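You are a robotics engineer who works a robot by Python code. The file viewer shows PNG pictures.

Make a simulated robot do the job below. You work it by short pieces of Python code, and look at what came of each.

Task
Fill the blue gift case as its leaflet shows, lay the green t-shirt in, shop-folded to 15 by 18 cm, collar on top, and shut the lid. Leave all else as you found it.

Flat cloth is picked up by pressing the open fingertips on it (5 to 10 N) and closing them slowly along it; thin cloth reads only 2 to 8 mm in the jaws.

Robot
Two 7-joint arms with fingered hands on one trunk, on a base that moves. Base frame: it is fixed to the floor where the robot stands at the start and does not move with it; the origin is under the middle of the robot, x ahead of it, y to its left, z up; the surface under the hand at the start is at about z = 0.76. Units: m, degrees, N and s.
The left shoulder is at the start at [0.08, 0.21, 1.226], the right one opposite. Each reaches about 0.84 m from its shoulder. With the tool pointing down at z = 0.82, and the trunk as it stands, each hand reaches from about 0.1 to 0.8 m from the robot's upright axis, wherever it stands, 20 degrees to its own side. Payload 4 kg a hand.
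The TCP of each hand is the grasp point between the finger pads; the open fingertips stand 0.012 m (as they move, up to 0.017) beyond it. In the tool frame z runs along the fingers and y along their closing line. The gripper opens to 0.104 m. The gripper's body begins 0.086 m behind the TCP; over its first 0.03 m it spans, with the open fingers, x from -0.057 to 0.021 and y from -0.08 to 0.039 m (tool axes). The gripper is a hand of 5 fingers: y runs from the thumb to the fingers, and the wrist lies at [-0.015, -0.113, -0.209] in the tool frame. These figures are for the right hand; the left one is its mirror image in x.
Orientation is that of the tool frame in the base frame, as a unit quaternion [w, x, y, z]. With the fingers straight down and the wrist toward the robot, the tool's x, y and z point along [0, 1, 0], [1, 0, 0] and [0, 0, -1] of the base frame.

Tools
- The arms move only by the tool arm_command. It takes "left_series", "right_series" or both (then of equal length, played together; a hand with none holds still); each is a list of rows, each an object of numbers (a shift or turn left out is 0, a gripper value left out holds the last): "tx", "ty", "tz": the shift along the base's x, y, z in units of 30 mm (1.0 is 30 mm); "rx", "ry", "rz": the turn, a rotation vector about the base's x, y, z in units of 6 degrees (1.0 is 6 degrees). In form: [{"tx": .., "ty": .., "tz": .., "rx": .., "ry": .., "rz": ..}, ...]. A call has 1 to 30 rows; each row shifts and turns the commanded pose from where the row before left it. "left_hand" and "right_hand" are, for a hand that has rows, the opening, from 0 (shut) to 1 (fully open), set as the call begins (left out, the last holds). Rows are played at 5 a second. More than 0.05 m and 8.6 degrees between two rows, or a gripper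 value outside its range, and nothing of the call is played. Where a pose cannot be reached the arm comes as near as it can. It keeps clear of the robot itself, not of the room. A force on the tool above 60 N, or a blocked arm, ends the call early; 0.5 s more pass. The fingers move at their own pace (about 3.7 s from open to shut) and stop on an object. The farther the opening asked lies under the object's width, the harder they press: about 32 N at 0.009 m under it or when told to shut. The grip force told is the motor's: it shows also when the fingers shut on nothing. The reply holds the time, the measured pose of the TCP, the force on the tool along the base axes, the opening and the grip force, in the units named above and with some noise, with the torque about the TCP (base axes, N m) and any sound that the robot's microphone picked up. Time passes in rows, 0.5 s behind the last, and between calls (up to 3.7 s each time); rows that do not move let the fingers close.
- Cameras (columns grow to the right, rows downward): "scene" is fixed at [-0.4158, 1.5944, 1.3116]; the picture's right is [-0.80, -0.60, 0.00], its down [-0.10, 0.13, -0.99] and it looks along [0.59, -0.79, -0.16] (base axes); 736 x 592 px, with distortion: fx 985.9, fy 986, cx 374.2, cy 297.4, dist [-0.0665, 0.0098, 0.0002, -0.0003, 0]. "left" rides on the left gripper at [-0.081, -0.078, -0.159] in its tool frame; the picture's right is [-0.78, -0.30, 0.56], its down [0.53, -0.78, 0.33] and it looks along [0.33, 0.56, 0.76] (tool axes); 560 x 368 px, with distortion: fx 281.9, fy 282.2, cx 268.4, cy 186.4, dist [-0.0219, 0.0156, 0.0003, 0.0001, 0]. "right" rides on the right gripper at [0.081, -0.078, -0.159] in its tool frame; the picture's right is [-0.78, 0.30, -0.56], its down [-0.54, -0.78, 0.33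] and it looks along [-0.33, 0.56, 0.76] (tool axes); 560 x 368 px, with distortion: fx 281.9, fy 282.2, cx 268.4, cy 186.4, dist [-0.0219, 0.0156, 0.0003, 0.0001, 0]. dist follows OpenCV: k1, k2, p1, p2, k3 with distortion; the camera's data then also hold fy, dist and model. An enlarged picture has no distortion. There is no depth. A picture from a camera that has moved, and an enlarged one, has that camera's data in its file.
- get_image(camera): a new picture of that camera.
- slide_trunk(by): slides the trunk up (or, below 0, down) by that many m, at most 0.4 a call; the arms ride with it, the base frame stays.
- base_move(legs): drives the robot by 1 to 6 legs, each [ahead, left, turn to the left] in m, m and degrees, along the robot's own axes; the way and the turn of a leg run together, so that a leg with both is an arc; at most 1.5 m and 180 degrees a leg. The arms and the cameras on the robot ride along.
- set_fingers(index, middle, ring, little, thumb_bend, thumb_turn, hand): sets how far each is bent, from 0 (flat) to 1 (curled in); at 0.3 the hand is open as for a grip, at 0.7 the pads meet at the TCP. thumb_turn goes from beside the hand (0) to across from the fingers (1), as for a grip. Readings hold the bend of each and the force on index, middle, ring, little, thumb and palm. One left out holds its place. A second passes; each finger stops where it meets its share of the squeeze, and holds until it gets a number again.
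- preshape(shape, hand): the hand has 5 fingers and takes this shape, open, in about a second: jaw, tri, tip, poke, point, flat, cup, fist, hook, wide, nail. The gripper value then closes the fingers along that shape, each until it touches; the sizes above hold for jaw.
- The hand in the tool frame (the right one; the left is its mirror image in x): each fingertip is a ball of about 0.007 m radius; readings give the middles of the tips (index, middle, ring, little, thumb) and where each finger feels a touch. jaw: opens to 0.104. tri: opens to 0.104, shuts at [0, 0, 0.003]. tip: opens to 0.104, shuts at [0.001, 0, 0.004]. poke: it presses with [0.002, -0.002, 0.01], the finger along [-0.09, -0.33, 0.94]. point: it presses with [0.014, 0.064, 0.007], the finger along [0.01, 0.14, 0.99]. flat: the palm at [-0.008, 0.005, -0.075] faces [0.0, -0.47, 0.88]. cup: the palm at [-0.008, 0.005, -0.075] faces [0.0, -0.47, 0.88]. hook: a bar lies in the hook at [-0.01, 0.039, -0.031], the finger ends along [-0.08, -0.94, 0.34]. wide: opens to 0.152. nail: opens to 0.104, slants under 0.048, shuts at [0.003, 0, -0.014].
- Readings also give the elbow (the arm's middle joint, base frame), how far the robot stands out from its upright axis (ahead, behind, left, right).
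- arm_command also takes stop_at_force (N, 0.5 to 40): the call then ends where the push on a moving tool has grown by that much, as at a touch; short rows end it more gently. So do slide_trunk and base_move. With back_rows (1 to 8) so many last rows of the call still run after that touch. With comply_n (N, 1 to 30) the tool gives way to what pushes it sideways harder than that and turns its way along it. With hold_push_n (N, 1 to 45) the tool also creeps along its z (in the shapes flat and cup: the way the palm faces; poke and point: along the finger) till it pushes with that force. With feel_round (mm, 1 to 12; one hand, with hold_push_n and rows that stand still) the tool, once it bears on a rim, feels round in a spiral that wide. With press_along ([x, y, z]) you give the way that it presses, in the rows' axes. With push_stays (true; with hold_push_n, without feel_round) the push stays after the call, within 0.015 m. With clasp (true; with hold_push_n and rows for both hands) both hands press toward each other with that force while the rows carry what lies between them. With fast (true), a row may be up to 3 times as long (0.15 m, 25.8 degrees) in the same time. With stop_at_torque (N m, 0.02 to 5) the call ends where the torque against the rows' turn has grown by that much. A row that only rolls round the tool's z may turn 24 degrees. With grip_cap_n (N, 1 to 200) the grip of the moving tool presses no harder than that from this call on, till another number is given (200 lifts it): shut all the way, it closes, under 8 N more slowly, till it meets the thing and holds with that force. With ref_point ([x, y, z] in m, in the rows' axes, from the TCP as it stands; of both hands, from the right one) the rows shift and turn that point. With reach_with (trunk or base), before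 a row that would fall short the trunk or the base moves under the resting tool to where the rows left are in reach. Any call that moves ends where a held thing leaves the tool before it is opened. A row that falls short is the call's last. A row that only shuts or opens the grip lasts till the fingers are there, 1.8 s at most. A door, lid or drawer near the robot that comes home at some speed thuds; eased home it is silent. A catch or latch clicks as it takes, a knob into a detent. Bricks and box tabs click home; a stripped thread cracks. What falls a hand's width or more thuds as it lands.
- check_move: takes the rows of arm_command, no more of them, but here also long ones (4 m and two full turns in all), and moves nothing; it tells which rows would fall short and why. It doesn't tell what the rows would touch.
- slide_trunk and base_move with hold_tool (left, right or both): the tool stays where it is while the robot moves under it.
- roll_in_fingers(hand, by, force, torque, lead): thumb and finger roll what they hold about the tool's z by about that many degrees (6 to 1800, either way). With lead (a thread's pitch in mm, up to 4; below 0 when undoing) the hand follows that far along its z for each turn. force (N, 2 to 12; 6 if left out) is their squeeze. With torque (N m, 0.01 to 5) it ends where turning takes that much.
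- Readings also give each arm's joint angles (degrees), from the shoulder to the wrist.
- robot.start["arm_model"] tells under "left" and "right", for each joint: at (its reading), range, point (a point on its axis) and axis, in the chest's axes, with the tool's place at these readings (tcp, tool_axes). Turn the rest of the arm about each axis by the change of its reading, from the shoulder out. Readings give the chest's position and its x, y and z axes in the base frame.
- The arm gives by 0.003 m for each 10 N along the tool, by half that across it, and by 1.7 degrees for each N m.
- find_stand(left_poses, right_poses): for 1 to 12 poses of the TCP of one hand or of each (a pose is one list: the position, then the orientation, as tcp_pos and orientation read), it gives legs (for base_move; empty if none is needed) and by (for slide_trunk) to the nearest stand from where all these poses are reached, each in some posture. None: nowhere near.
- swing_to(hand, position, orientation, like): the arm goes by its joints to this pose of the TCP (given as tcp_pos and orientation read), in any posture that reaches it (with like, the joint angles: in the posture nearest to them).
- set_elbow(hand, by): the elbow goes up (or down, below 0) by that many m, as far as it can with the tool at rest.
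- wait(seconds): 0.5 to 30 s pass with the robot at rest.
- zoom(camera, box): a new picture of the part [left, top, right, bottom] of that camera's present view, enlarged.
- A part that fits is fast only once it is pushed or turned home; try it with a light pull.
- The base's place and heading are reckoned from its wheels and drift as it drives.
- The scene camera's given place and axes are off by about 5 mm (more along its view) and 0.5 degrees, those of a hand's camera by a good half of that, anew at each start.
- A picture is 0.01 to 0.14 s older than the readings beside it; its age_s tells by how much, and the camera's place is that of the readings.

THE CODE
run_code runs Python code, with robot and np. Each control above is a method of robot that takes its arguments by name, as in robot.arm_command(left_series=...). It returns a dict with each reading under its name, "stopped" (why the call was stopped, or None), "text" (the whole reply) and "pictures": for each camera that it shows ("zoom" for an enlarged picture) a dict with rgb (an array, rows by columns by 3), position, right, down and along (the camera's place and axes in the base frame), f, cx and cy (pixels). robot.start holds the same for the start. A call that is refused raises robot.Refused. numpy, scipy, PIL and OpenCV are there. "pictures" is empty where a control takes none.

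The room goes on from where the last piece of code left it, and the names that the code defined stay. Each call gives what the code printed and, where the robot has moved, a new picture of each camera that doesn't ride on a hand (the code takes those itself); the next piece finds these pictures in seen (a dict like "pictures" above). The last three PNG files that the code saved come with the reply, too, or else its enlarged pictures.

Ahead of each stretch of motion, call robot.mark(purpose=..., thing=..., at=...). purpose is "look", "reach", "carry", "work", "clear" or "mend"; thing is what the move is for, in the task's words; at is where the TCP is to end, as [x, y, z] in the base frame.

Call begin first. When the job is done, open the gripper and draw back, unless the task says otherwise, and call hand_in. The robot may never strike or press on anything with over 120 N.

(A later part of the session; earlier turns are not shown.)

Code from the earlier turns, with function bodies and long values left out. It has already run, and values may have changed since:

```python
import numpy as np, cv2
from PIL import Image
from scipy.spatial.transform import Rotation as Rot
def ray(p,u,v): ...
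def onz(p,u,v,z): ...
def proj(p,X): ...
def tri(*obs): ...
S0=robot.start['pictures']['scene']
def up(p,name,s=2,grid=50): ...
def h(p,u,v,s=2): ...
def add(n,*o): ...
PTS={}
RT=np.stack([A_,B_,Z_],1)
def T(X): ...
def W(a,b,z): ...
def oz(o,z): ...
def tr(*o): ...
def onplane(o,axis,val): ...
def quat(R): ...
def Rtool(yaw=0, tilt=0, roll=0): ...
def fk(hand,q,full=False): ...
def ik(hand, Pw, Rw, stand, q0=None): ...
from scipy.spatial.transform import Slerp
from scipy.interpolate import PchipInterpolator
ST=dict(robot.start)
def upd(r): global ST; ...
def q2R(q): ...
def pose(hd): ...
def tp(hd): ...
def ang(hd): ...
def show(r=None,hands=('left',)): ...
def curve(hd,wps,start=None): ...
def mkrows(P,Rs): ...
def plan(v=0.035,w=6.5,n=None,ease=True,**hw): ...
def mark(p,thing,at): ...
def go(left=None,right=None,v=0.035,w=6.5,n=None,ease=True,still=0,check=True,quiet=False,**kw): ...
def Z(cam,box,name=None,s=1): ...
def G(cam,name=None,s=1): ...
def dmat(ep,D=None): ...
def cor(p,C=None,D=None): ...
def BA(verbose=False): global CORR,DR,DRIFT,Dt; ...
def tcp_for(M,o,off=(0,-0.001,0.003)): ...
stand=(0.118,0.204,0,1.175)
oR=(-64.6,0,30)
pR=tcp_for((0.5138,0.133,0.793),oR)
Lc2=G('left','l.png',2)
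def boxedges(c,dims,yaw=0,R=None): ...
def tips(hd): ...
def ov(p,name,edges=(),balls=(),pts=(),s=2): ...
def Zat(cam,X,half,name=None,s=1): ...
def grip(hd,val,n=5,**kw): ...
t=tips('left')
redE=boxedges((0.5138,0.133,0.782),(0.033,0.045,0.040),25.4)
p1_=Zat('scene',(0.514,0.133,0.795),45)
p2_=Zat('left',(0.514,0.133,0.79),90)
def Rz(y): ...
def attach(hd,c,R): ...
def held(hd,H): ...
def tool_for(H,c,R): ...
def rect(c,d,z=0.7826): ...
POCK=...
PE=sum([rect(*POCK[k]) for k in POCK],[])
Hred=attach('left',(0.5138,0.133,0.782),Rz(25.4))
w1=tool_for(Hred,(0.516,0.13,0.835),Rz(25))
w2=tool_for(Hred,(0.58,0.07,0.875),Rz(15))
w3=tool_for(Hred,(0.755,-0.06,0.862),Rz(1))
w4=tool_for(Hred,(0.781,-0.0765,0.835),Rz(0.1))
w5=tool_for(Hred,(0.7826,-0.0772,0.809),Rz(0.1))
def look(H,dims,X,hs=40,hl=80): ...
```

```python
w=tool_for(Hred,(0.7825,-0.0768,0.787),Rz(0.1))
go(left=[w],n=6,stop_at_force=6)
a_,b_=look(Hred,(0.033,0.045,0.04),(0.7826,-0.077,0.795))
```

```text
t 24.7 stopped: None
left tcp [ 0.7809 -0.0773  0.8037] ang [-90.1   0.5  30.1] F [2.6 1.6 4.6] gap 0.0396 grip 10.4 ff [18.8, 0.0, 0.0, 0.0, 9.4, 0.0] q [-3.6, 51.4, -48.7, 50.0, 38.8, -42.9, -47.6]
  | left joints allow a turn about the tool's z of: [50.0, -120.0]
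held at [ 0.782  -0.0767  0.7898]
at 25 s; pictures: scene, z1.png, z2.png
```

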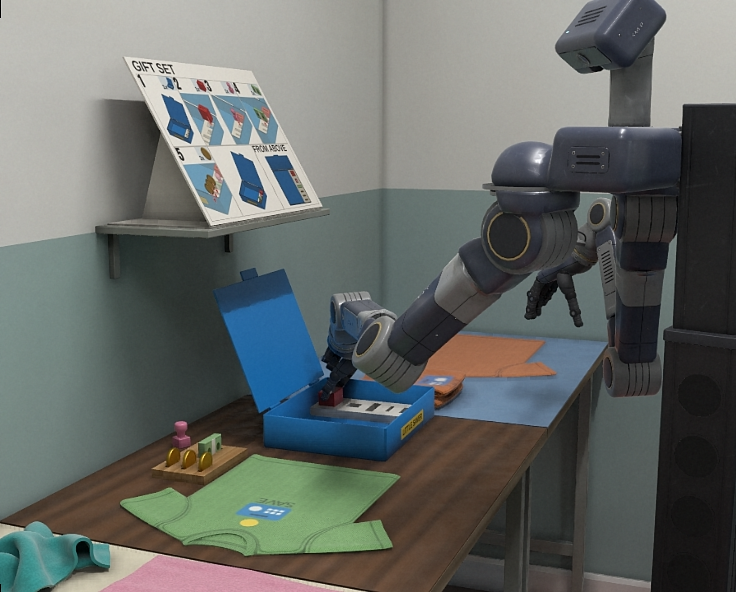

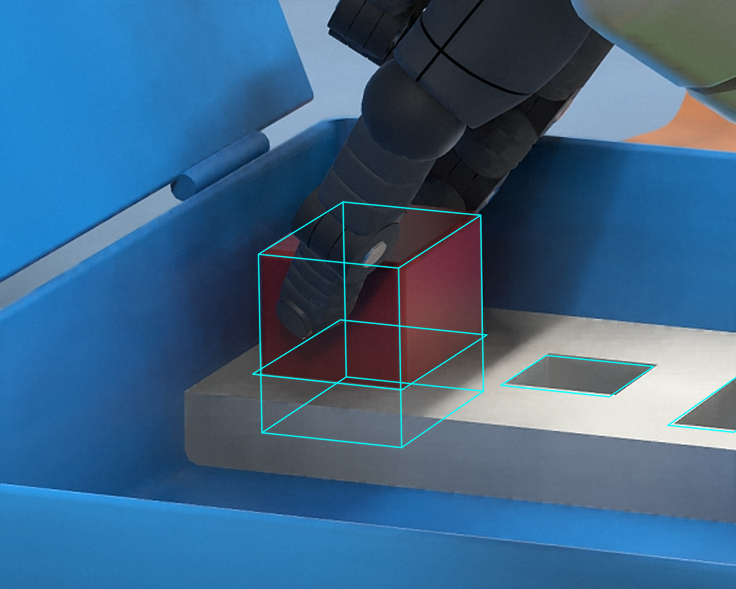

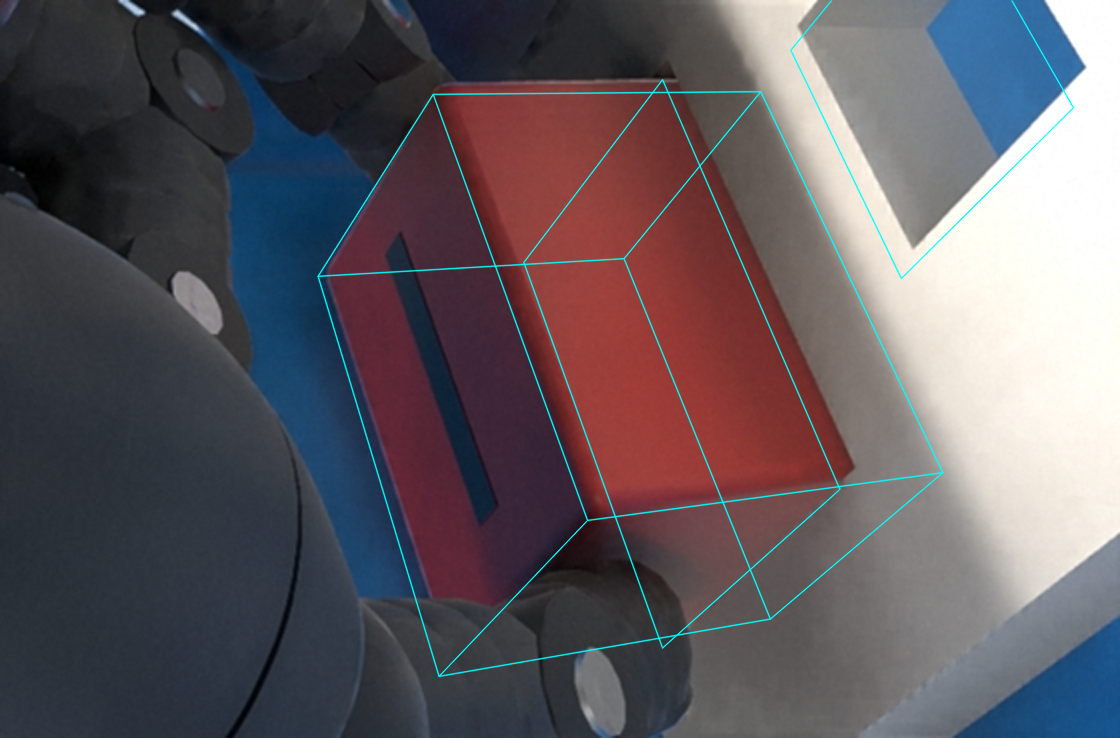

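```python
print(ST['left_bend'],ST['left_fingertips'])
mark('clear','red money box',tp('left')+[-0.02,0.01,0.07])
r=upd(robot.set_fingers(thumb_bend=ST['left_bend'][4]-0.07,hand='left')); show(r); print(ST['left_bend'],ST['left_fingertips'])
a_,b_=look(Hred,(0.033,0.045,0.04),(0.7826,-0.077,0.795))
```

```text
[0.54, 1.0, 1.0, 1.0, 0.54, 1.0] [[0.0, 0.0268, 0.0042], [0.009, -0.0025, -0.0587], [0.025, -0.0052, -0.0651], [0.0372, -0.0061, -0.0699], [-0.0015, -0.029, 0.0028]]
t 26.3 stopped: None
left tcp [ 0.7803 -0.0777  0.8025] ang [-90.1   0.2  30.2] F [2.1 0.6 3. ] gap 0.0513 grip 2.6 ff [5.3, 0.1, 0.0, 0.0, 0.0, 0.0] q [-3.7, 51.4, -48.8, 49.9, 38.7, -43.0, -47.5]
[0.54, 1.0, 1.0, 1.0, 0.46, 1.0] [[0.0012, 0.0267, 0.0037], [0.009, -0.0025, -0.0587], [0.025, -0.0052, -0.0651], [0.0364, -0.0061, -0.0701], [0.0009, -0.0391, 0.0039]]
held at [ 0.7813 -0.077   0.7886]
at 26 s; pictures: scene, z1.png, z2.png
```

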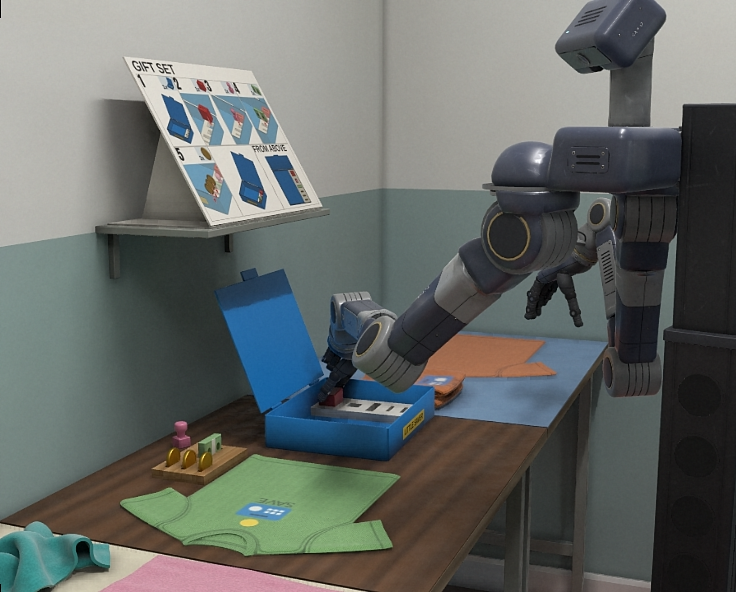

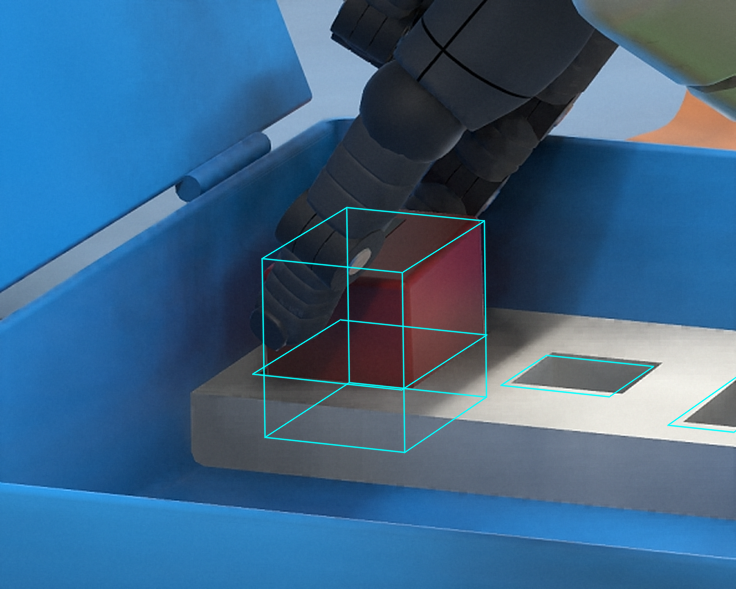

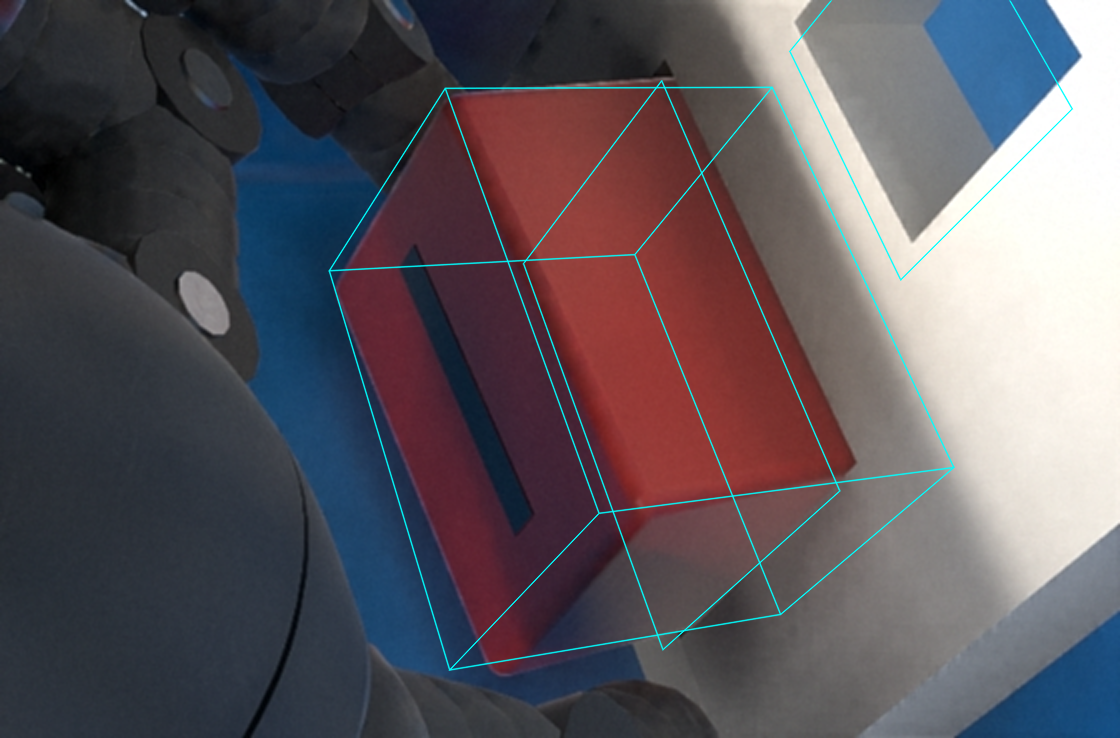

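```python
p=tp('left')
go(left=[(p+[-0.001,0.0005,0.012],None),(p+[-0.006,0.003,0.04],None),((0.745,-0.045,0.875),(-75,0,25))],v=0.014)
La2=G('left','l.png',2)
Li2=Zat('left',(0.72,-0.08,0.783),110,'z2.png',2)
Si2=Z('scene',[300,375,440,430],'z1.png',2)
```

```text
t 28.6 stopped: None
left tcp [ 0.7465 -0.0447  0.874 ] ang [-74.8  -0.1  25.2] F [ 1.7 -1.3 -1.7] gap 0.0497 grip 0.1 ff [0.1, 0.1, 0.0, 0.0, 0.1, 0.0] q [0.3, 50.5, -48.7, 70.7, 24.0, -63.8, -19.8]
  | left joints allow a turn about the tool's z of: [80.0, -130.0]
at 29 s; pictures: scene, l.png, z2.png, z1.png
```

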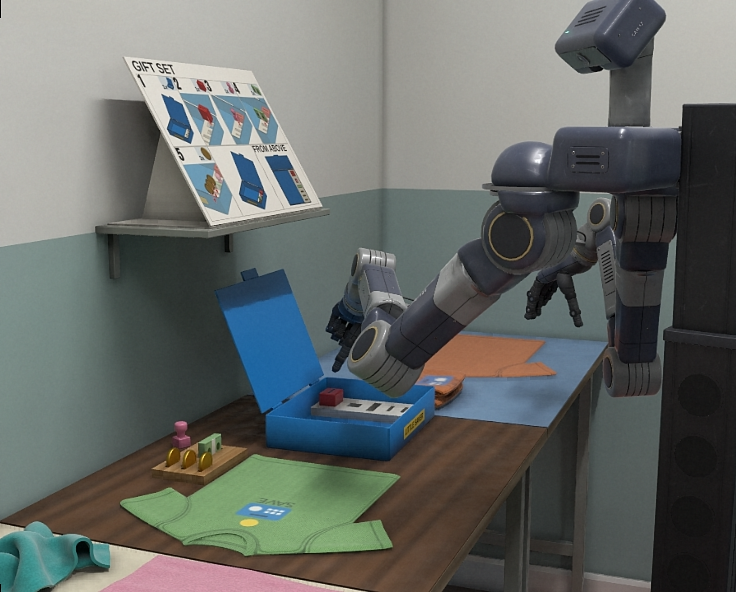

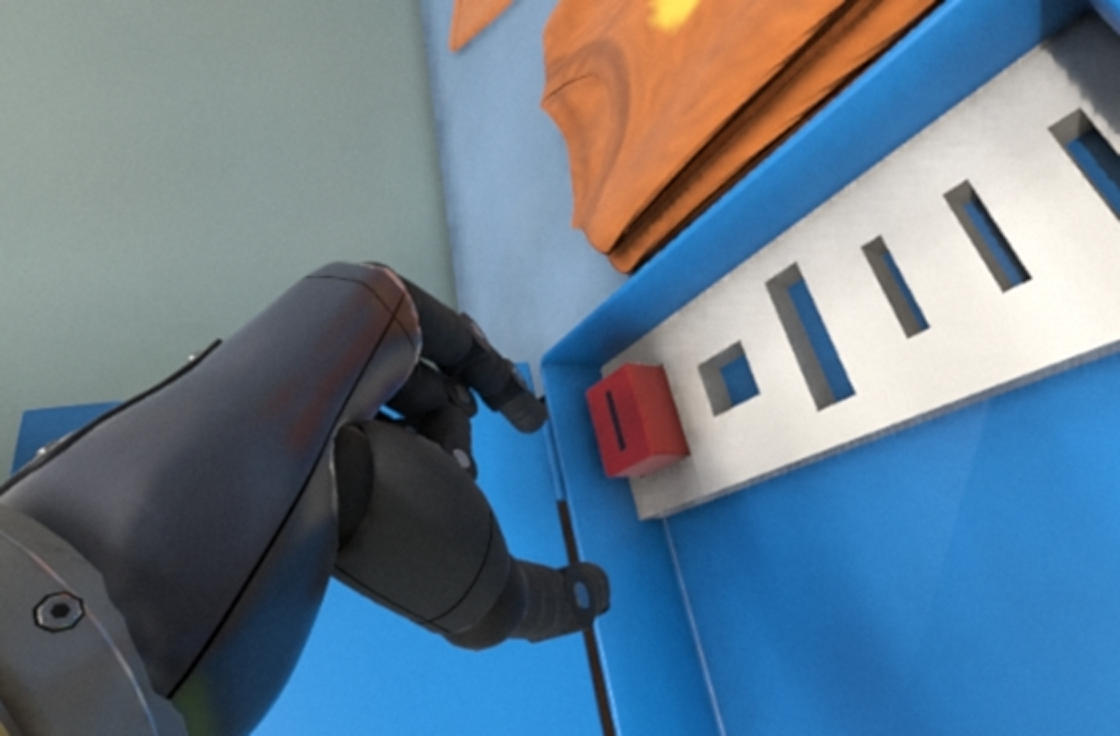

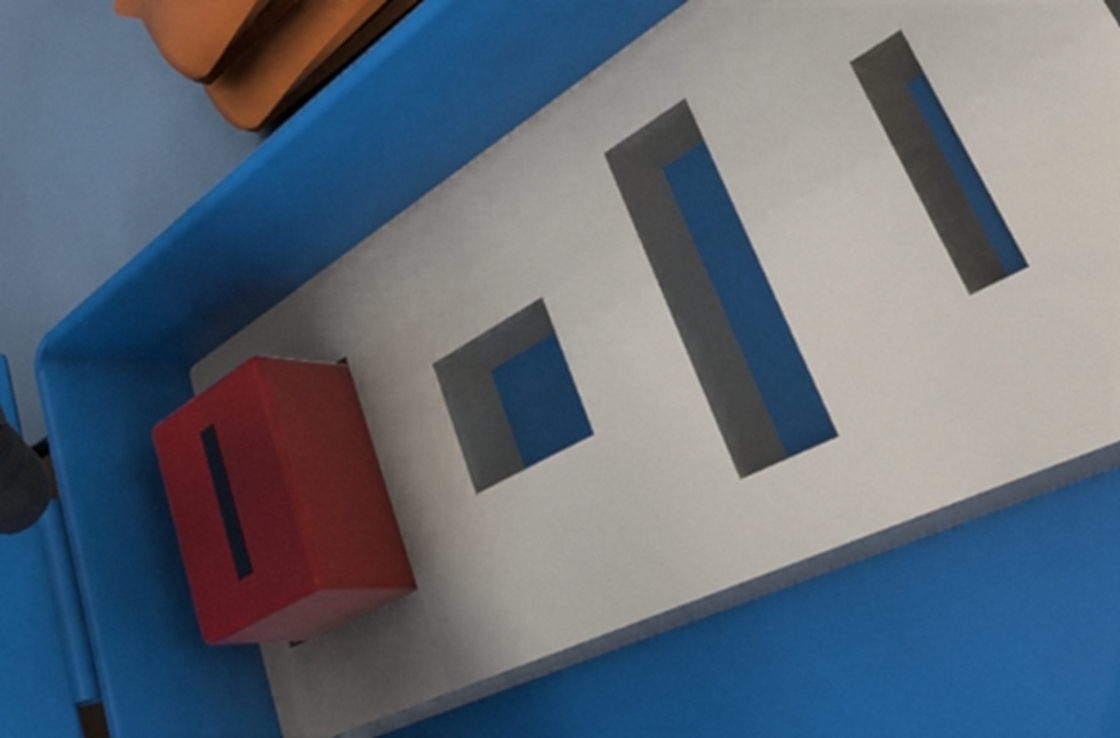

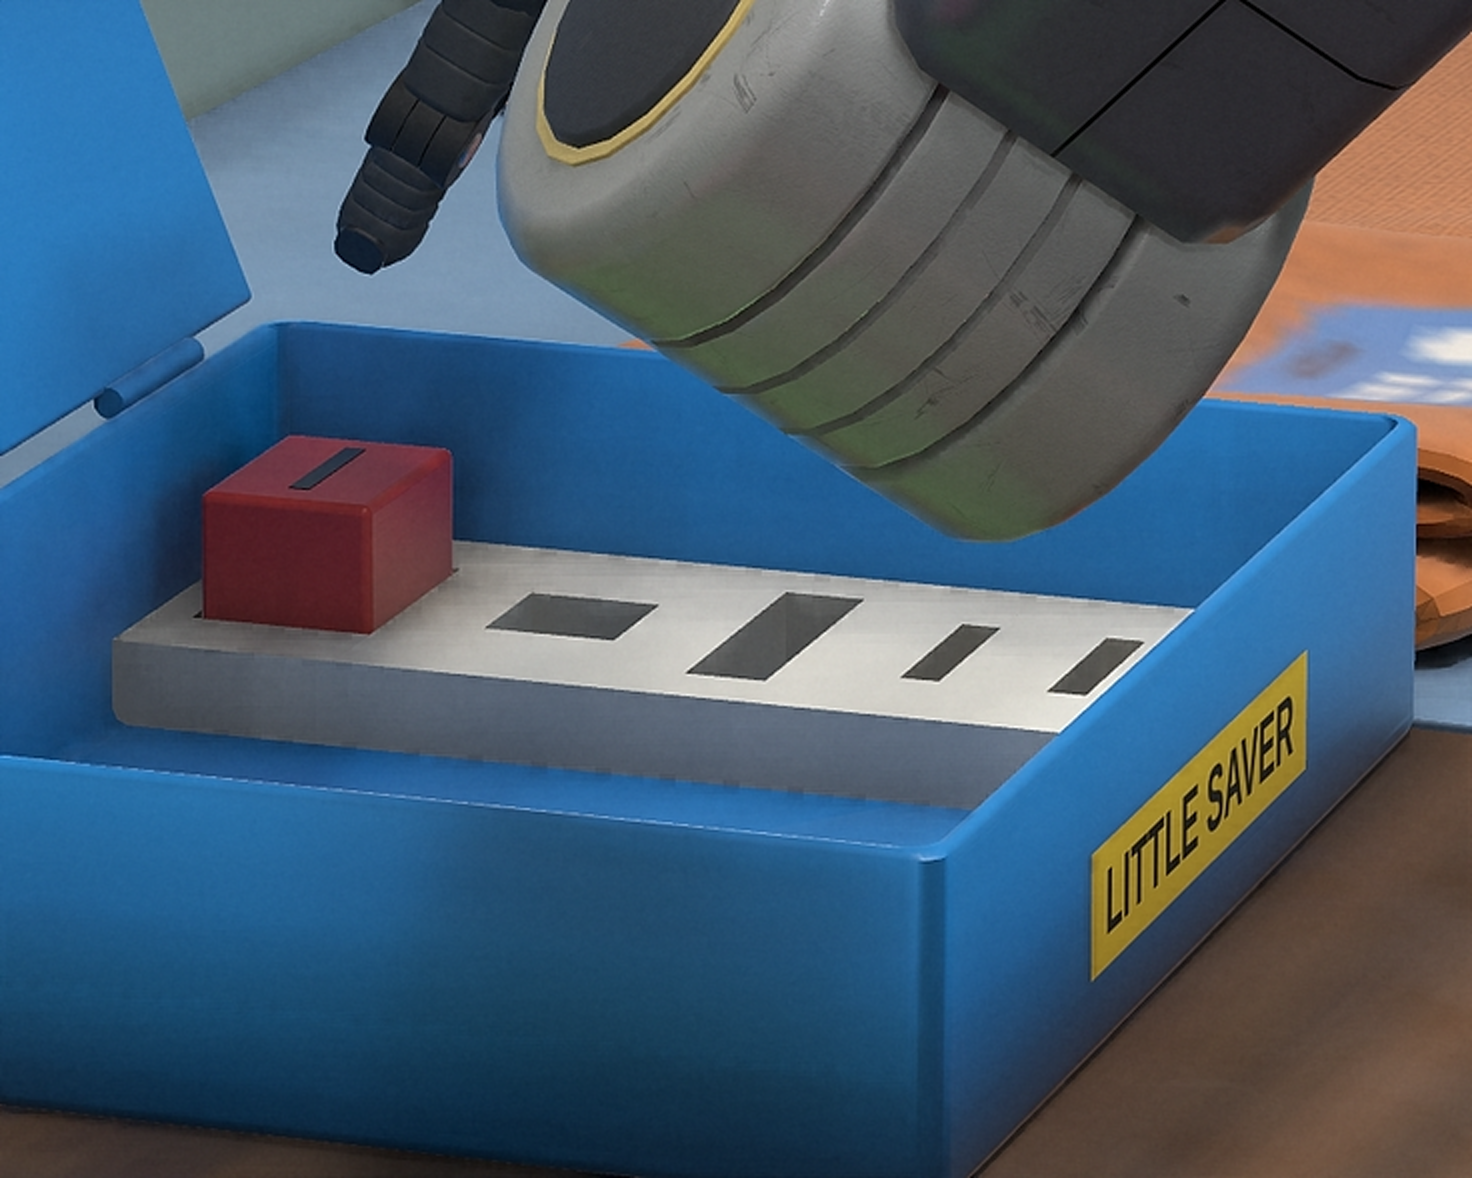

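```python
M={'p2FL':((477,494),(485,628)),'p2NL':((594,434),(618,640)),'p2FR':((432,365),(531,593)),'p2NR':((542,297),(659,604)),
'p3FL':((741,479),(686,672)),'p3NL':((838,436),(768,680)),'p3FR':((604,153),(786,592)),'p3NR':((686,98),(864,599)),
'p4FL':((971,295),(901,677)),'p4NL':((1029,266),(940,681)),'p4FR':((849,62),(963,624)),'p4NR':((902,29),(1001,628))}
N_={}
for n,(a,b) in M.items():
    X,e=tr(h(Li2,*a),h(Si2,*b)); N_[n]=X; print(n,X,e,oz(h(Li2,*a),0.7826),oz(h(Si2,*b),0.7826))
for n,uv in dict(p5FL=(1006,293),p5NL=(1031,280),p5FR=(944,195),p5NR=(968,179),p6FR=(1048,129),p6NR=(1081,108),insNR=(1040,44)).items(): print(n,oz(h(La2,*uv),0.7826))
print('p5',[oz(h(Si2,*uv),0.7826) for uv in [(1047,691),(1087,695),(1105,638),(1144,642)]])
print('red top',tr(h(Li2,201,431),h(Si2,345,447)),tr(h(Li2,253,573),h(Si2,308,490)))
print('floor',onplane(h(Li2,492,369),0,N_['p2FR'][0]),onplane(h(Li2,663,168),0,N_['p3FR'][0]))
```

```text
p2FL [ 0.7439 -0.0669  0.7826] [0.0005, 0.0005] [ 0.7433 -0.0669  0.7826] [ 0.7447 -0.0678  0.7826]
p2NL [ 0.718  -0.068   0.7829] [0.0001, 0.0001] [ 0.718  -0.0681  0.7826] [ 0.7185 -0.069   0.7826]
p2FR [ 0.7453 -0.0923  0.7825] [0.0005, 0.0005] [ 0.7447 -0.0923  0.7826] [ 0.7459 -0.0929  0.7826]
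p2NR [ 0.7197 -0.0934  0.7827] [0.0005, 0.0005] [ 0.7191 -0.0934  0.7826] [ 0.7205 -0.0943  0.7826]
p3FL [ 0.698  -0.0527  0.7828] [0.0005, 0.0005] [ 0.6976 -0.0528  0.7826] [ 0.6989 -0.0537  0.7826]
p3NL [ 0.6825 -0.0534  0.7828] [0.0002, 0.0002] [ 0.6824 -0.0535  0.7826] [ 0.683  -0.0542  0.7826]
p3FR [ 0.7007 -0.1103  0.7825] [0.0005, 0.0005] [ 0.7001 -0.1102  0.7826] [ 0.7013 -0.1104  0.7826]
p3NR [ 0.6851 -0.1107  0.7826] [0.0005, 0.0005] [ 0.6846 -0.1107  0.7826] [ 0.6858 -0.111   0.7826]
p4FL [ 0.6604 -0.0641  0.7827] [0.0004, 0.0004] [ 0.66   -0.0642  0.7826] [ 0.661  -0.0645  0.7826]
p4NL [ 0.6531 -0.0646  0.7826] [0.0003, 0.0003] [ 0.6527 -0.0647  0.7826] [ 0.6534 -0.0646  0.7826]
p4FR [ 0.6622 -0.1018  0.7825] [0.0004, 0.0004] [ 0.6617 -0.1018  0.7826] [ 0.6626 -0.1016  0.7826]
p4NR [ 0.6547 -0.102   0.7824] [0.0005, 0.0005] [ 0.6541 -0.102   0.7826] [ 0.655  -0.1015  0.7826]
p5FL [ 0.6316 -0.0652  0.7826]
p5NL [ 0.6252 -0.0657  0.7826]
p5FR [ 0.6333 -0.1026  0.7826]
p5NR [ 0.6261 -0.1031  0.7826]
p6FR [ 0.6056 -0.1037  0.7826]
p6NR [ 0.5982 -0.104   0.7826]
insNR [ 0.5975 -0.1282  0.7826]
p5 [array([ 0.633 , -0.0654,  0.7826]), array([ 0.6253, -0.0655,  0.7826]), array([ 0.6347, -0.102 ,  0.7826]), array([ 0.6271, -0.102 ,  0.7826])]
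red top (array([ 0.7834, -0.0934,  0.8067]), [0.0007, 0.0007]) (array([ 0.778 , -0.0633,  0.8066]), [0.0005, 0.0005])
floor [ 0.7453 -0.0933  0.7649] [ 0.7007 -0.1109  0.7652]
at 29 s; pictures: none, as the robot has not moved
```

```python
CY=2.3
POCK={1:((0.7805,-0.0782),(0.0352,0.0468)),2:((0.7314,-0.0802),(0.0254,0.0254)),3:((0.6913,-0.0818),(0.0153,0.0574)),4:((0.6572,-0.0832),(0.0074,0.0374)),5:((0.6291,-0.0842),(0.0074,0.0374)),6:((0.6011,-0.0853),(0.0074,0.0374))}
def rect(c,d,z=0.7826):
    V=[W(c[0],c[1],z)+Rz(CY)@np.array([i*d[0]/2,j*d[1]/2,0]) for i,j in [(-1,-1),(-1,1),(1,1),(1,-1)]]; return [(V[i],V[i-1]) for i in range(4)]
PE=sum([rect(*POCK[k]) for k in POCK],[])
def CW(a,b,z): # original case coordinates -> present table coordinates
    d=Rot.from_euler('z',CY,degrees=True).as_matrix()@np.array([a-0.7338,b+0.0773,0]); return np.array([0.7317+d[0],-0.0802+d[1],z])
print(CW(0.817,0.166,0.826),CW(0.582,0.166,0.822), onplane((seen['scene']|{'cam':'scene'},216,290),1,0.166))
def handpts(gap,hd='left'):
    g=gap/2+0.007; S=[((0,g,0.003),0.008),((0,g+0.008,-0.013),0.008),((0,g+0.012,-0.035),0.009),((-0.005,g*0.5+0.025,-0.06),0.01),((0,-g,0.003),0.009),((0,-g-0.007,-0.017),0.01),((0,-0.04,-0.06),0.013)]
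    for x in (-0.012,0.015,0.046):
        for t in np.linspace(0,1,5): S.append(((x*(1-t)+(0.015+(x-0.015)*0.6)*t,0.03-0.10*t,-0.092-0.06*t),0.013+0.012*t))
    for x in (0.01,0.028,0.048): S+= [((x,0.032,-0.036),0.009),((x,0.008,-0.033),0.009)]
    S+=[((0.015,-0.08,-0.165),0.042),((0.015,-0.113,-0.209),0.058),((-0.081,-0.078,-0.159),0.025)]
    P=np.array([s[0] for s in S]); 
    if hd=='right': P=P*[-1,1,1]
    return P,np.array([s[1] for s in S])
def obst():
    O={}
    g=lambda p0,p1,p2,n=25,m=25:np.array([p0+(p1-p0)*i+(p2-p0)*j for i in np.linspace(0,1,n) for j in np.linspace(0,1,m)])
    O['lid']=g(CW(0.816,0.166,0.826),CW(0.816,-0.124,0.826),CW(0.90,0.166,1.04),60,50)
    O['shelf']=g(np.array([0.81,0.32,1.14]),np.array([0.81,-0.15,1.14]),np.array([1.02,0.32,1.14]))
    O['wall']=g(np.array([1.01,0.6,0.76]),np.array([1.01,0.0,0.76]),np.array([1.01,0.6,1.2]),60,45)
    c=[CW(0.5835,0.1645,0.822),CW(0.5835,-0.1225,0.822),CW(0.811,-0.1225,0.822),CW(0.811,0.1645,0.822)]
    O['rim']=np.concatenate([g(c[i],c[i-1],c[i]-[0,0,0.04],120,12) for i in range(4)])
    return O
from scipy.spatial import cKDTree
OB={k:cKDTree(v) for k,v in obst().items()}
def clear(hd,wps,gap,start=None):
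    Ps,Rs,d,a=curve(hd,wps,start); cost=np.maximum(np.maximum(d/0.03,a/6.5),1e-3); k=np.r_[0,np.cumsum(cost)]/cost.sum(); k[-1]=1; s=np.linspace(0,1,60)
    P=PchipInterpolator(k,T(Ps))(s); R=Slerp(k,Rs)(s).as_matrix(); hp,hr=handpts(gap,hd); out={}
    for n,tree in OB.items():
        D=np.array([tree.query(p+hp@(RT.T@r_).T)[0]-hr for p,r_ in zip(P,R)]); i,j=np.unravel_index(D.argmin(),D.shape); out[n]=(round(float(D.min()),3),round(float(s[i]),2),int(j))
    return out
for oS in [(-55,0,20),(-40,0,15),(-45,0,10)]:
    pS=tcp_for((0.9425,0.213,0.799),oS)
    wps=[((0.745,0.10,0.89),(-60,0,20)),((0.80,0.27,0.88),oS),((0.90,0.275,0.86),oS),(pS+[0,0.003,0.028],oS),(pS,oS)]
    print(oS,clear('left',wps,0.035),ik('left',W(*pS),Rtool(*oS),stand,ST['left_joint angles']))
```

```text
[0.8051 0.1662 0.826 ] [0.5703 0.1568 0.822 ] [0.8903 0.166  1.0395]
(-55, 0, 20) {'lid': (0.034, 1.0, 30), 'shelf': (0.025, 0.8, 29), 'wall': (0.014, 1.0, 26), 'rim': (0.055, 0.41, 0)} (array([ 16.95  ,  58.5841, -35.4748,  32.4683,  42.7009, -46.5096,
       -50.8172]), np.float64(0.00017888888584695258), array([0.5446, 0.3661, 1.0057]), array([0.83  , 0.2716, 1.0035]))
(-40, 0, 15) {'lid': (0.013, 1.0, 30), 'shelf': (0.019, 0.8, 29), 'wall': (0.01, 0.97, 26), 'rim': (0.055, 0.41, 0)} (array([ 15.2174,  59.702 , -37.0104,  31.6042,  33.7789, -46.7111,
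       -27.6187]), np.float64(0.00013471899415405254), array([0.5485, 0.3591, 1.0108]), array([0.8303, 0.2544, 1.0078]))
(-45, 0, 10) {'lid': (0.018, 1.0, 30), 'shelf': (0.015, 0.76, 29), 'wall': (0.007, 0.95, 26), 'rim': (0.055, 0.41, 0)} (array([ 14.4592,  62.94  , -31.5144,  24.0437,  43.5021, -48.4653,
       -41.859 ]), np.float64(0.0002373397697909502), array([0.557 , 0.354 , 1.0243]), array([0.8473, 0.2769, 1.0105]))
at 29 s; pictures: none, as the robot has not moved
```

```python
print('bracket',tr(h(Lc2,50,313),(S0,227,251)), onplane((S0,227,251),0,1.02))
oS=(-55,0,24); pS=tcp_for((0.9425,0.213,0.799),oS)
wps=[((0.745,0.11,0.885),(-62,0,24)),((0.80,0.255,0.865),oS),((0.895,0.262,0.845),oS),(pS+[0,0.002,0.024],oS)]
print(clear('left',wps+[(pS,oS)],0.036))
```

```text
bracket (array([ 1.0057, -0.0777,  1.0758]), [0.0002, 0.0002]) [ 1.02   -0.1025  1.0722]
{'lid': (0.027, 0.95, 9), 'shelf': (0.047, 0.85, 29), 'wall': (0.017, 0.95, 26), 'rim': (0.047, 0.46, 0)}
at 29 s; pictures: none, as the robot has not moved
```

```python
mark('reach','pink stamp',pS)
go(left=wps,v=0.028,left_hand=0.35)
print(ST['left_shape'],ST['left_fingertips'])
def circ(c,r_,n=24,ax=2,R=None):
    R=RT if R is None else R; i,j=[k for k in range(3) if k!=ax]
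    V=[W(*c)+r_*(np.cos(t)*R[:,i]+np.sin(t)*R[:,j]) for t in np.linspace(0,2*np.pi,n,endpoint=False)]; return [(V[k],V[k-1]) for k in range(n)]
def stampE(c,R):
    C=W(*c); return boxedges(c,(0.0232,0.0232,0.018),R=R)+circ(T(C+R[:,2]*0.024),0.0105,R=R)+circ(T(C+R[:,2]*0.032),0.0105,R=R)
cS=(0.9425,0.2132,0.7715); t=tips('left')
p1_=Zat('scene',(0.9425,0.213,0.795),40); ov(p1_,'z1.png',stampE(cS,Rz(-25)),[t[0],t[4]],s=1)
p2_=Zat('left',(0.9425,0.213,0.795),80); ov(p2_,'z2.png',stampE(cS,Rz(-25)),[t[0],t[4]])
```

```text
t 33.2 stopped: None
left tcp [0.9419 0.2135 0.8263] ang [-55.1  -0.3  24. ] F [ 0.3  0.3 -1.1] gap 0.0334 grip 0.1 ff [0.0, 0.0, 0.0, 0.0, 0.0, 0.0] q [20.0, 56.1, -38.1, 43.5, 36.4, -49.8, -44.8]
  | left joints allow a turn about the tool's z of: [30.0, -110.0]
tip [[-0.0011, 0.0253, 0.004], [0.0094, -0.0034, -0.0472], [0.0247, -0.0069, -0.0556], [0.0372, -0.0074, -0.0611], [-0.0001, -0.026, 0.0035]]
at 33 s; pictures: scene, z1.png, z2.png
```

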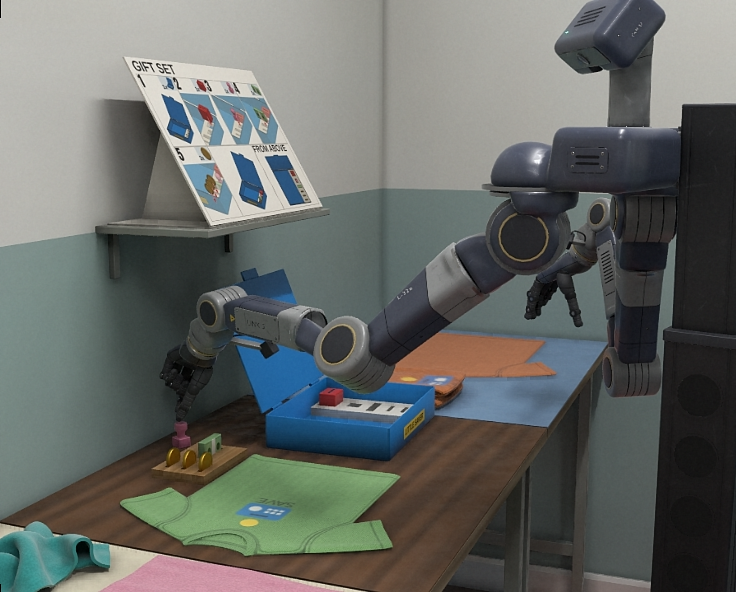

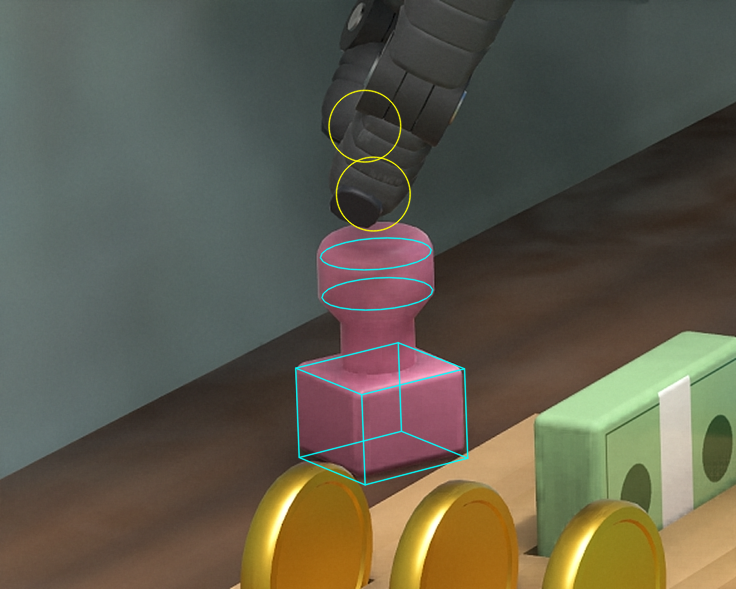

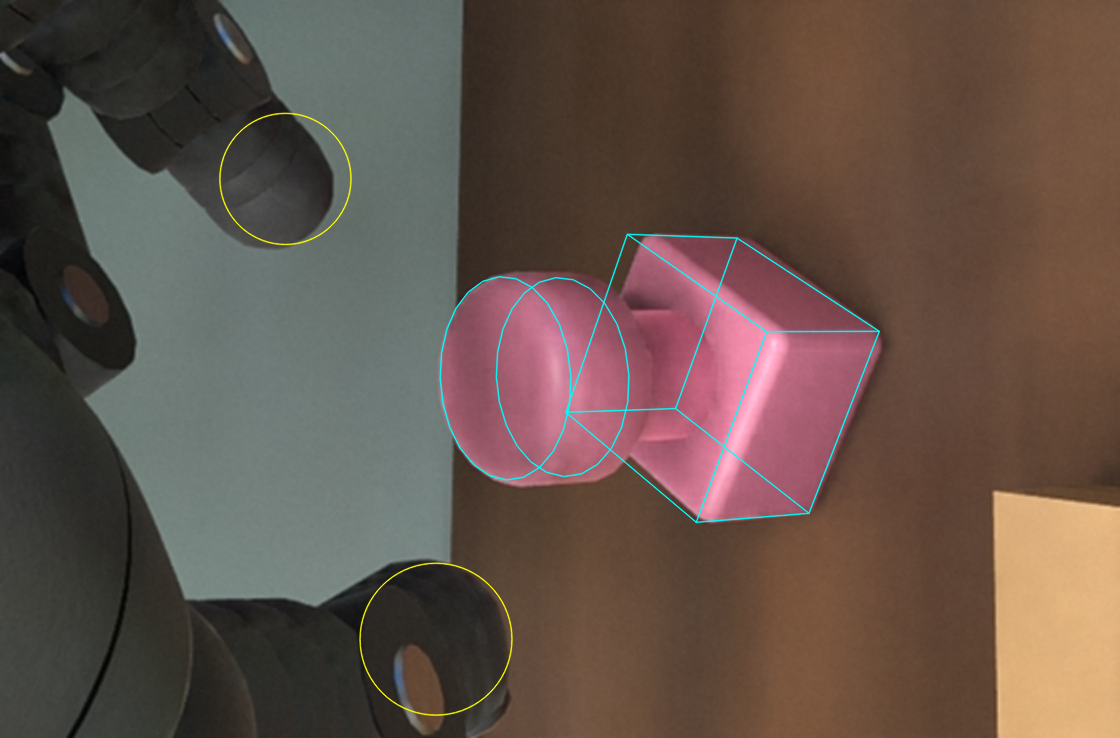

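```python
pS=tcp_for((0.9422,0.2132,0.7985),oS,(-0.0003,-0.0004,0.0036))
go(left=[(pS,oS)],v=0.012)
grip('left',0.0,n=3,grip_cap_n=9)
print(ST['left_fingertips']); t=tips('left')
p1_=Zat('scene',(0.9425,0.213,0.79),40); ov(p1_,'z1.png',stampE(cS,Rz(-26)),[t[0],t[4]],s=1)
p2_=Zat('left',(0.9425,0.213,0.785),60); ov(p2_,'z2.png',stampE(cS,Rz(-26)),[t[0],t[4]])
```

```text
t 34.5 stopped: None
left tcp [0.941  0.2124 0.8007] ang [-55.1   0.1  23.8] F [ 0.7 -1.3  0.2] gap 0.0334 grip 0.0 ff [0.0, 0.1, 0.1, 0.1, 0.0, 0.0] q [19.2, 54.6, -37.7, 40.4, 37.2, -45.9, -46.7]
  | left joints allow a turn about the tool's z of: [30.0, -100.0]
t 36.4 stopped: None
left tcp [0.9409 0.2124 0.8008] ang [-55.1   0.1  23.8] F [ 0.8 -1.3  0.3] gap 0.0161 grip 9.3 ff [8.6, 0.1, 0.0, 0.0, 8.8, 0.1] q [19.2, 54.6, -37.7, 40.5, 37.1, -45.9, -46.7]
  | left joints allow a turn about the tool's z of: [30.0, -100.0]
[[0.0001, 0.0142, 0.0035], [0.0093, -0.0032, -0.0564], [0.0252, -0.0059, -0.0635], [0.0356, -0.0078, -0.0681], [-0.0004, -0.0163, 0.0032]]
at 36 s; pictures: scene, z1.png, z2.png
```

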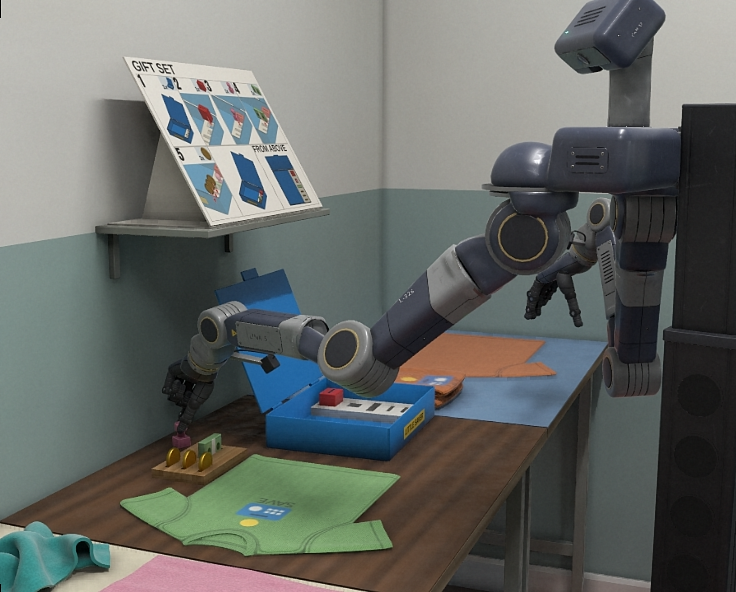

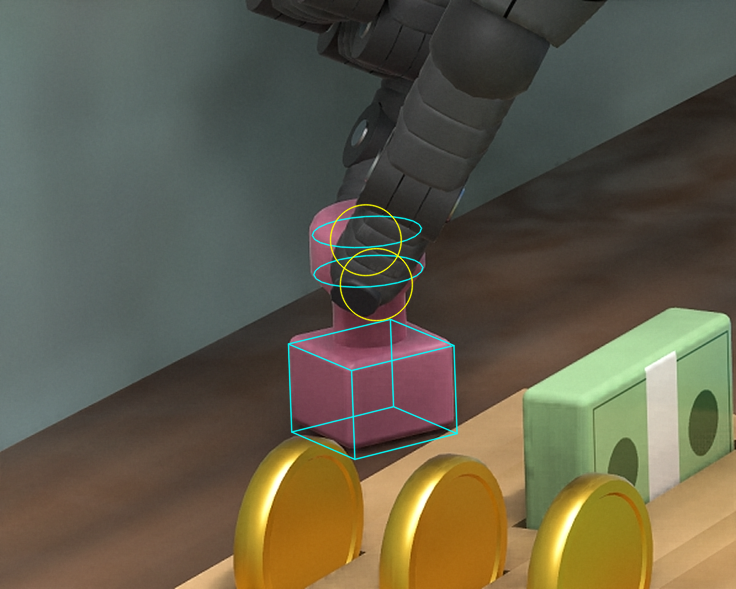

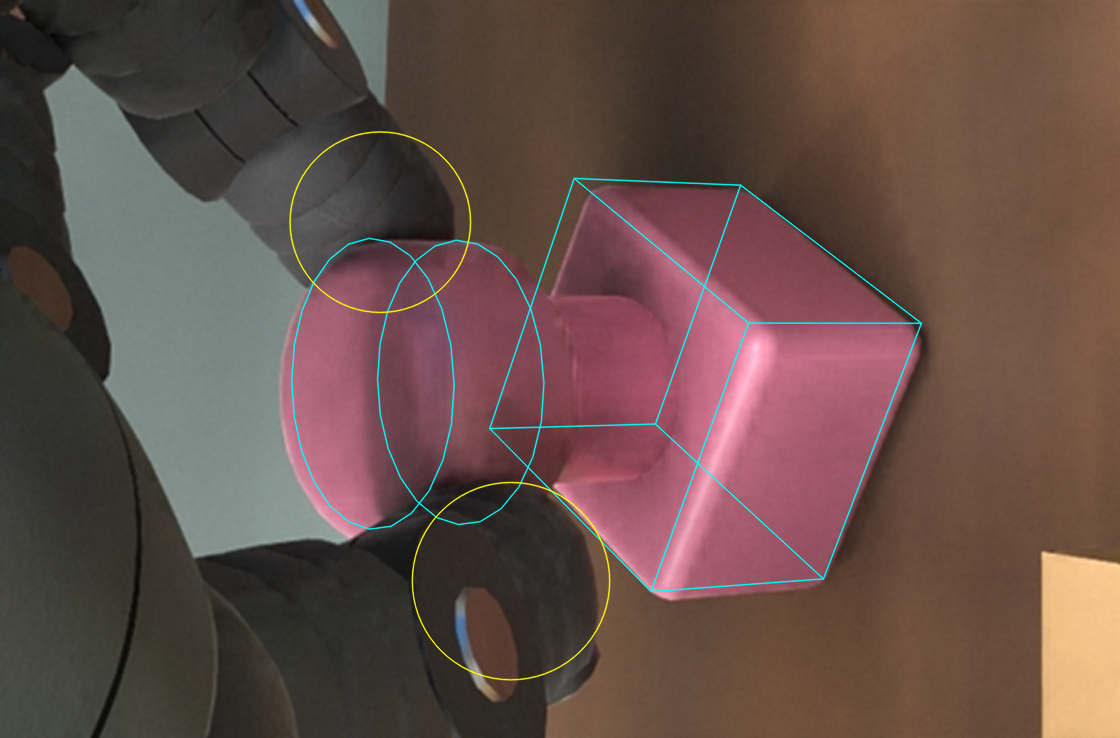

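```python
Hs=attach('left',(0.9421,0.2138,0.7715),Rz(-26.3))
c2=POCK[2][0]
wps=[tool_for(Hs,(0.938,0.222,0.808),Rz(-26.3)),tool_for(Hs,(0.89,0.262,0.828),Rz(-26)),tool_for(Hs,(0.79,0.245,0.845),Rz(-22)),tool_for(Hs,(0.735,0.10,0.852),Rz(-10)),tool_for(Hs,(0.727,-0.055,0.835),Rz(1)),tool_for(Hs,(c2[0],c2[1],0.80),Rz(CY))]
fin=tool_for(Hs,(c2[0],c2[1],0.776),Rz(CY))
print(clear('left',wps+[fin],0.02))
mark('carry','pink stamp',fin[0])
go(left=wps,v=0.026)
def looks(H,Ef,X,hs=35,hl=65):
    c,R=held('left',H); print('held at',c)
    E=Ef(c,R)+PE
    a=Zat('scene',X,hs); ov(a,'z1.png',E,s=1)
    b=Zat('left',X,hl); ov(b,'z2.png',E); return a,b
a_,b_=looks(Hs,stampE,(c2[0],c2[1],0.80))
```

```text
{'lid': (0.026, 0.22, 7), 'shelf': (0.036, 0.14, 29), 'wall': (0.018, 0.0, 26), 'rim': (0.014, 1.0, 2)}
t 42.0 stopped: None
left tcp [ 0.7316 -0.0823  0.8298] ang [-26.7   0.1  24. ] F [0.3 0.3 0.8] gap 0.0159 grip 9.1 ff [8.4, 0.0, 0.0, 0.0, 8.5, 0.1] q [-26.5, 59.3, -44.3, 40.3, -4.6, -76.9, 38.7]
  | left joints allow a turn about the tool's z of: [70.0, -30.0]
held at [ 0.732  -0.0805  0.8005]
at 42 s; pictures: scene, z1.png, z2.png
```

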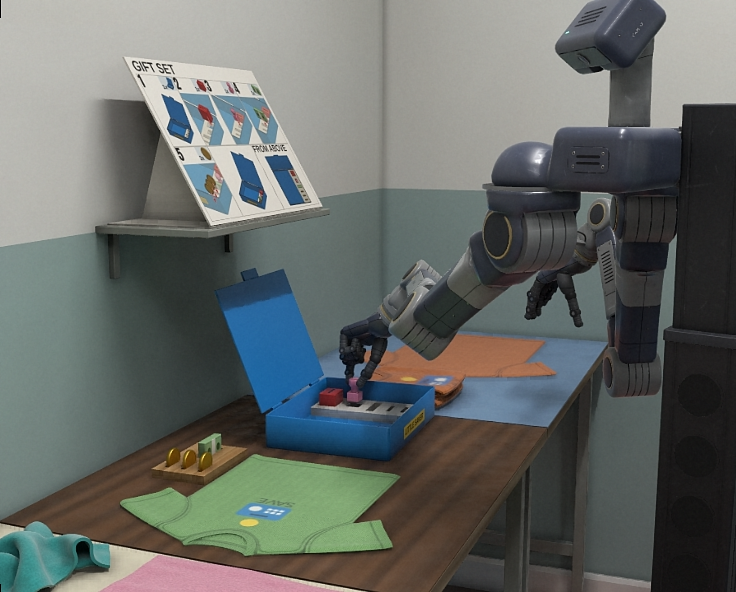

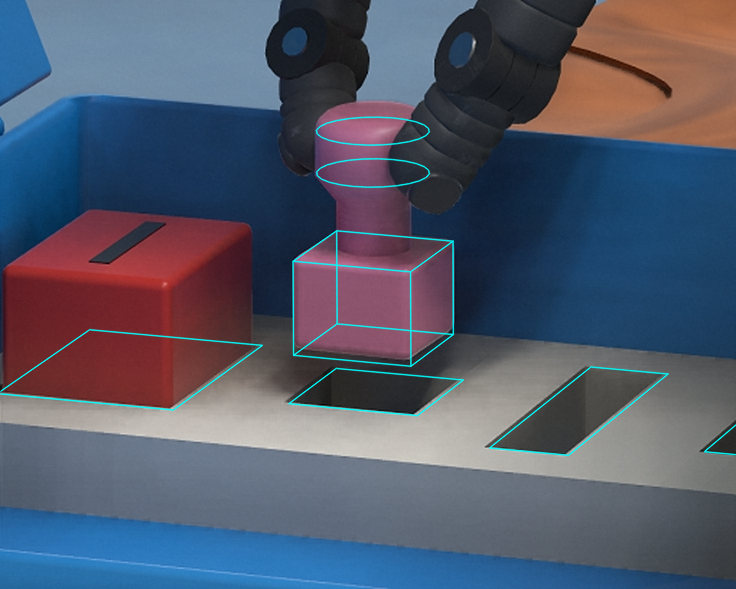

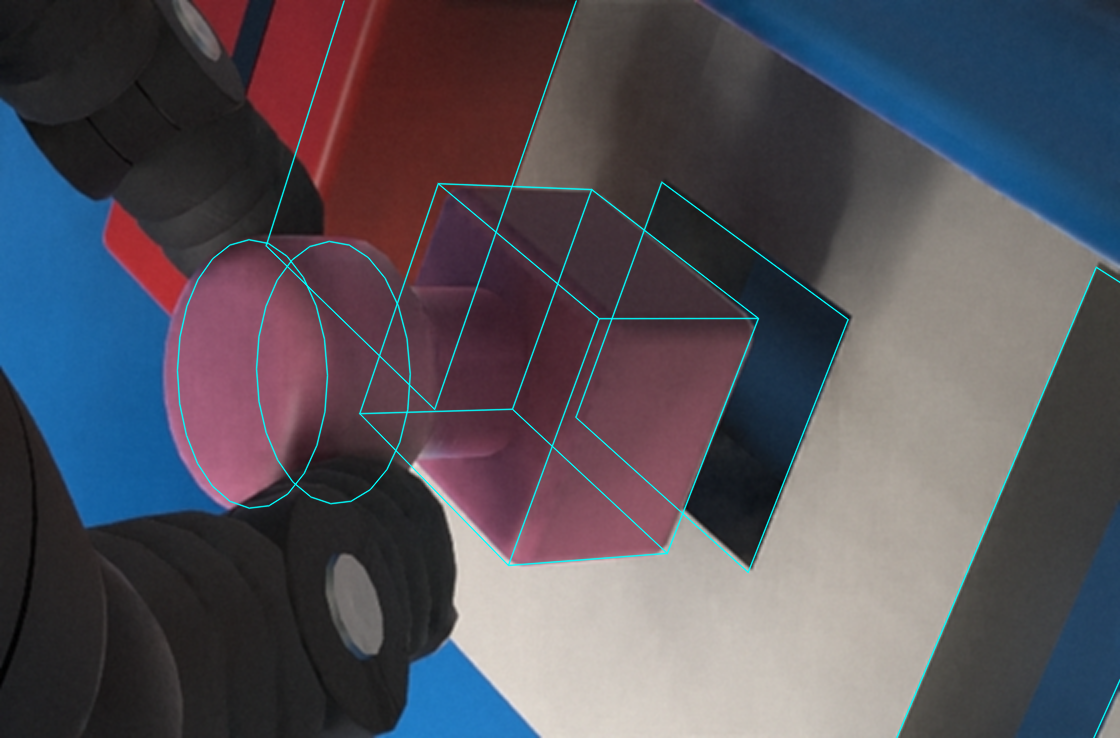

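```python
fin=tool_for(Hs,(c2[0]+0.0002,c2[1],0.775),Rz(CY))
r=go(left=[fin],n=6,stop_at_force=6)
c,_=held('left',Hs); print(c)
if r['stopped'] is None and c[2]<0.778:
    mark('clear','pink stamp',tp('left')+[0,0.01,0.06])
    grip('left',0.26,n=2)
a_,b_=looks(Hs,stampE,(c2[0],c2[1],0.79))
```

```text
t 43.5 stopped: None
left tcp [ 0.731  -0.0824  0.8045] ang [-26.3  -0.   24.1] F [ 2.3 -0.5  0.9] gap 0.0159 grip 9.2 ff [8.6, 0.1, 0.1, 0.1, 8.5, 0.1] q [-27.8, 58.4, -44.5, 36.3, -5.4, -73.5, 40.9]
  | left joints allow a turn about the tool's z of: [70.0, -30.0]
[ 0.7314 -0.0805  0.7752]
t 45.2 stopped: None
left tcp [ 0.7309 -0.0822  0.8046] ang [-26.3  -0.   23.9] F [ 2.1 -0.6  0.7] gap 0.0258 grip 0.0 ff [0.1, 0.1, 0.0, 0.0, 0.0, 0.0] q [-27.8, 58.3, -44.5, 36.4, -5.4, -73.5, 40.9]
  | left joints allow a turn about the tool's z of: [70.0, -30.0]
held at [ 0.7312 -0.0804  0.7753]
at 45 s; pictures: scene, z1.png, z2.png
```

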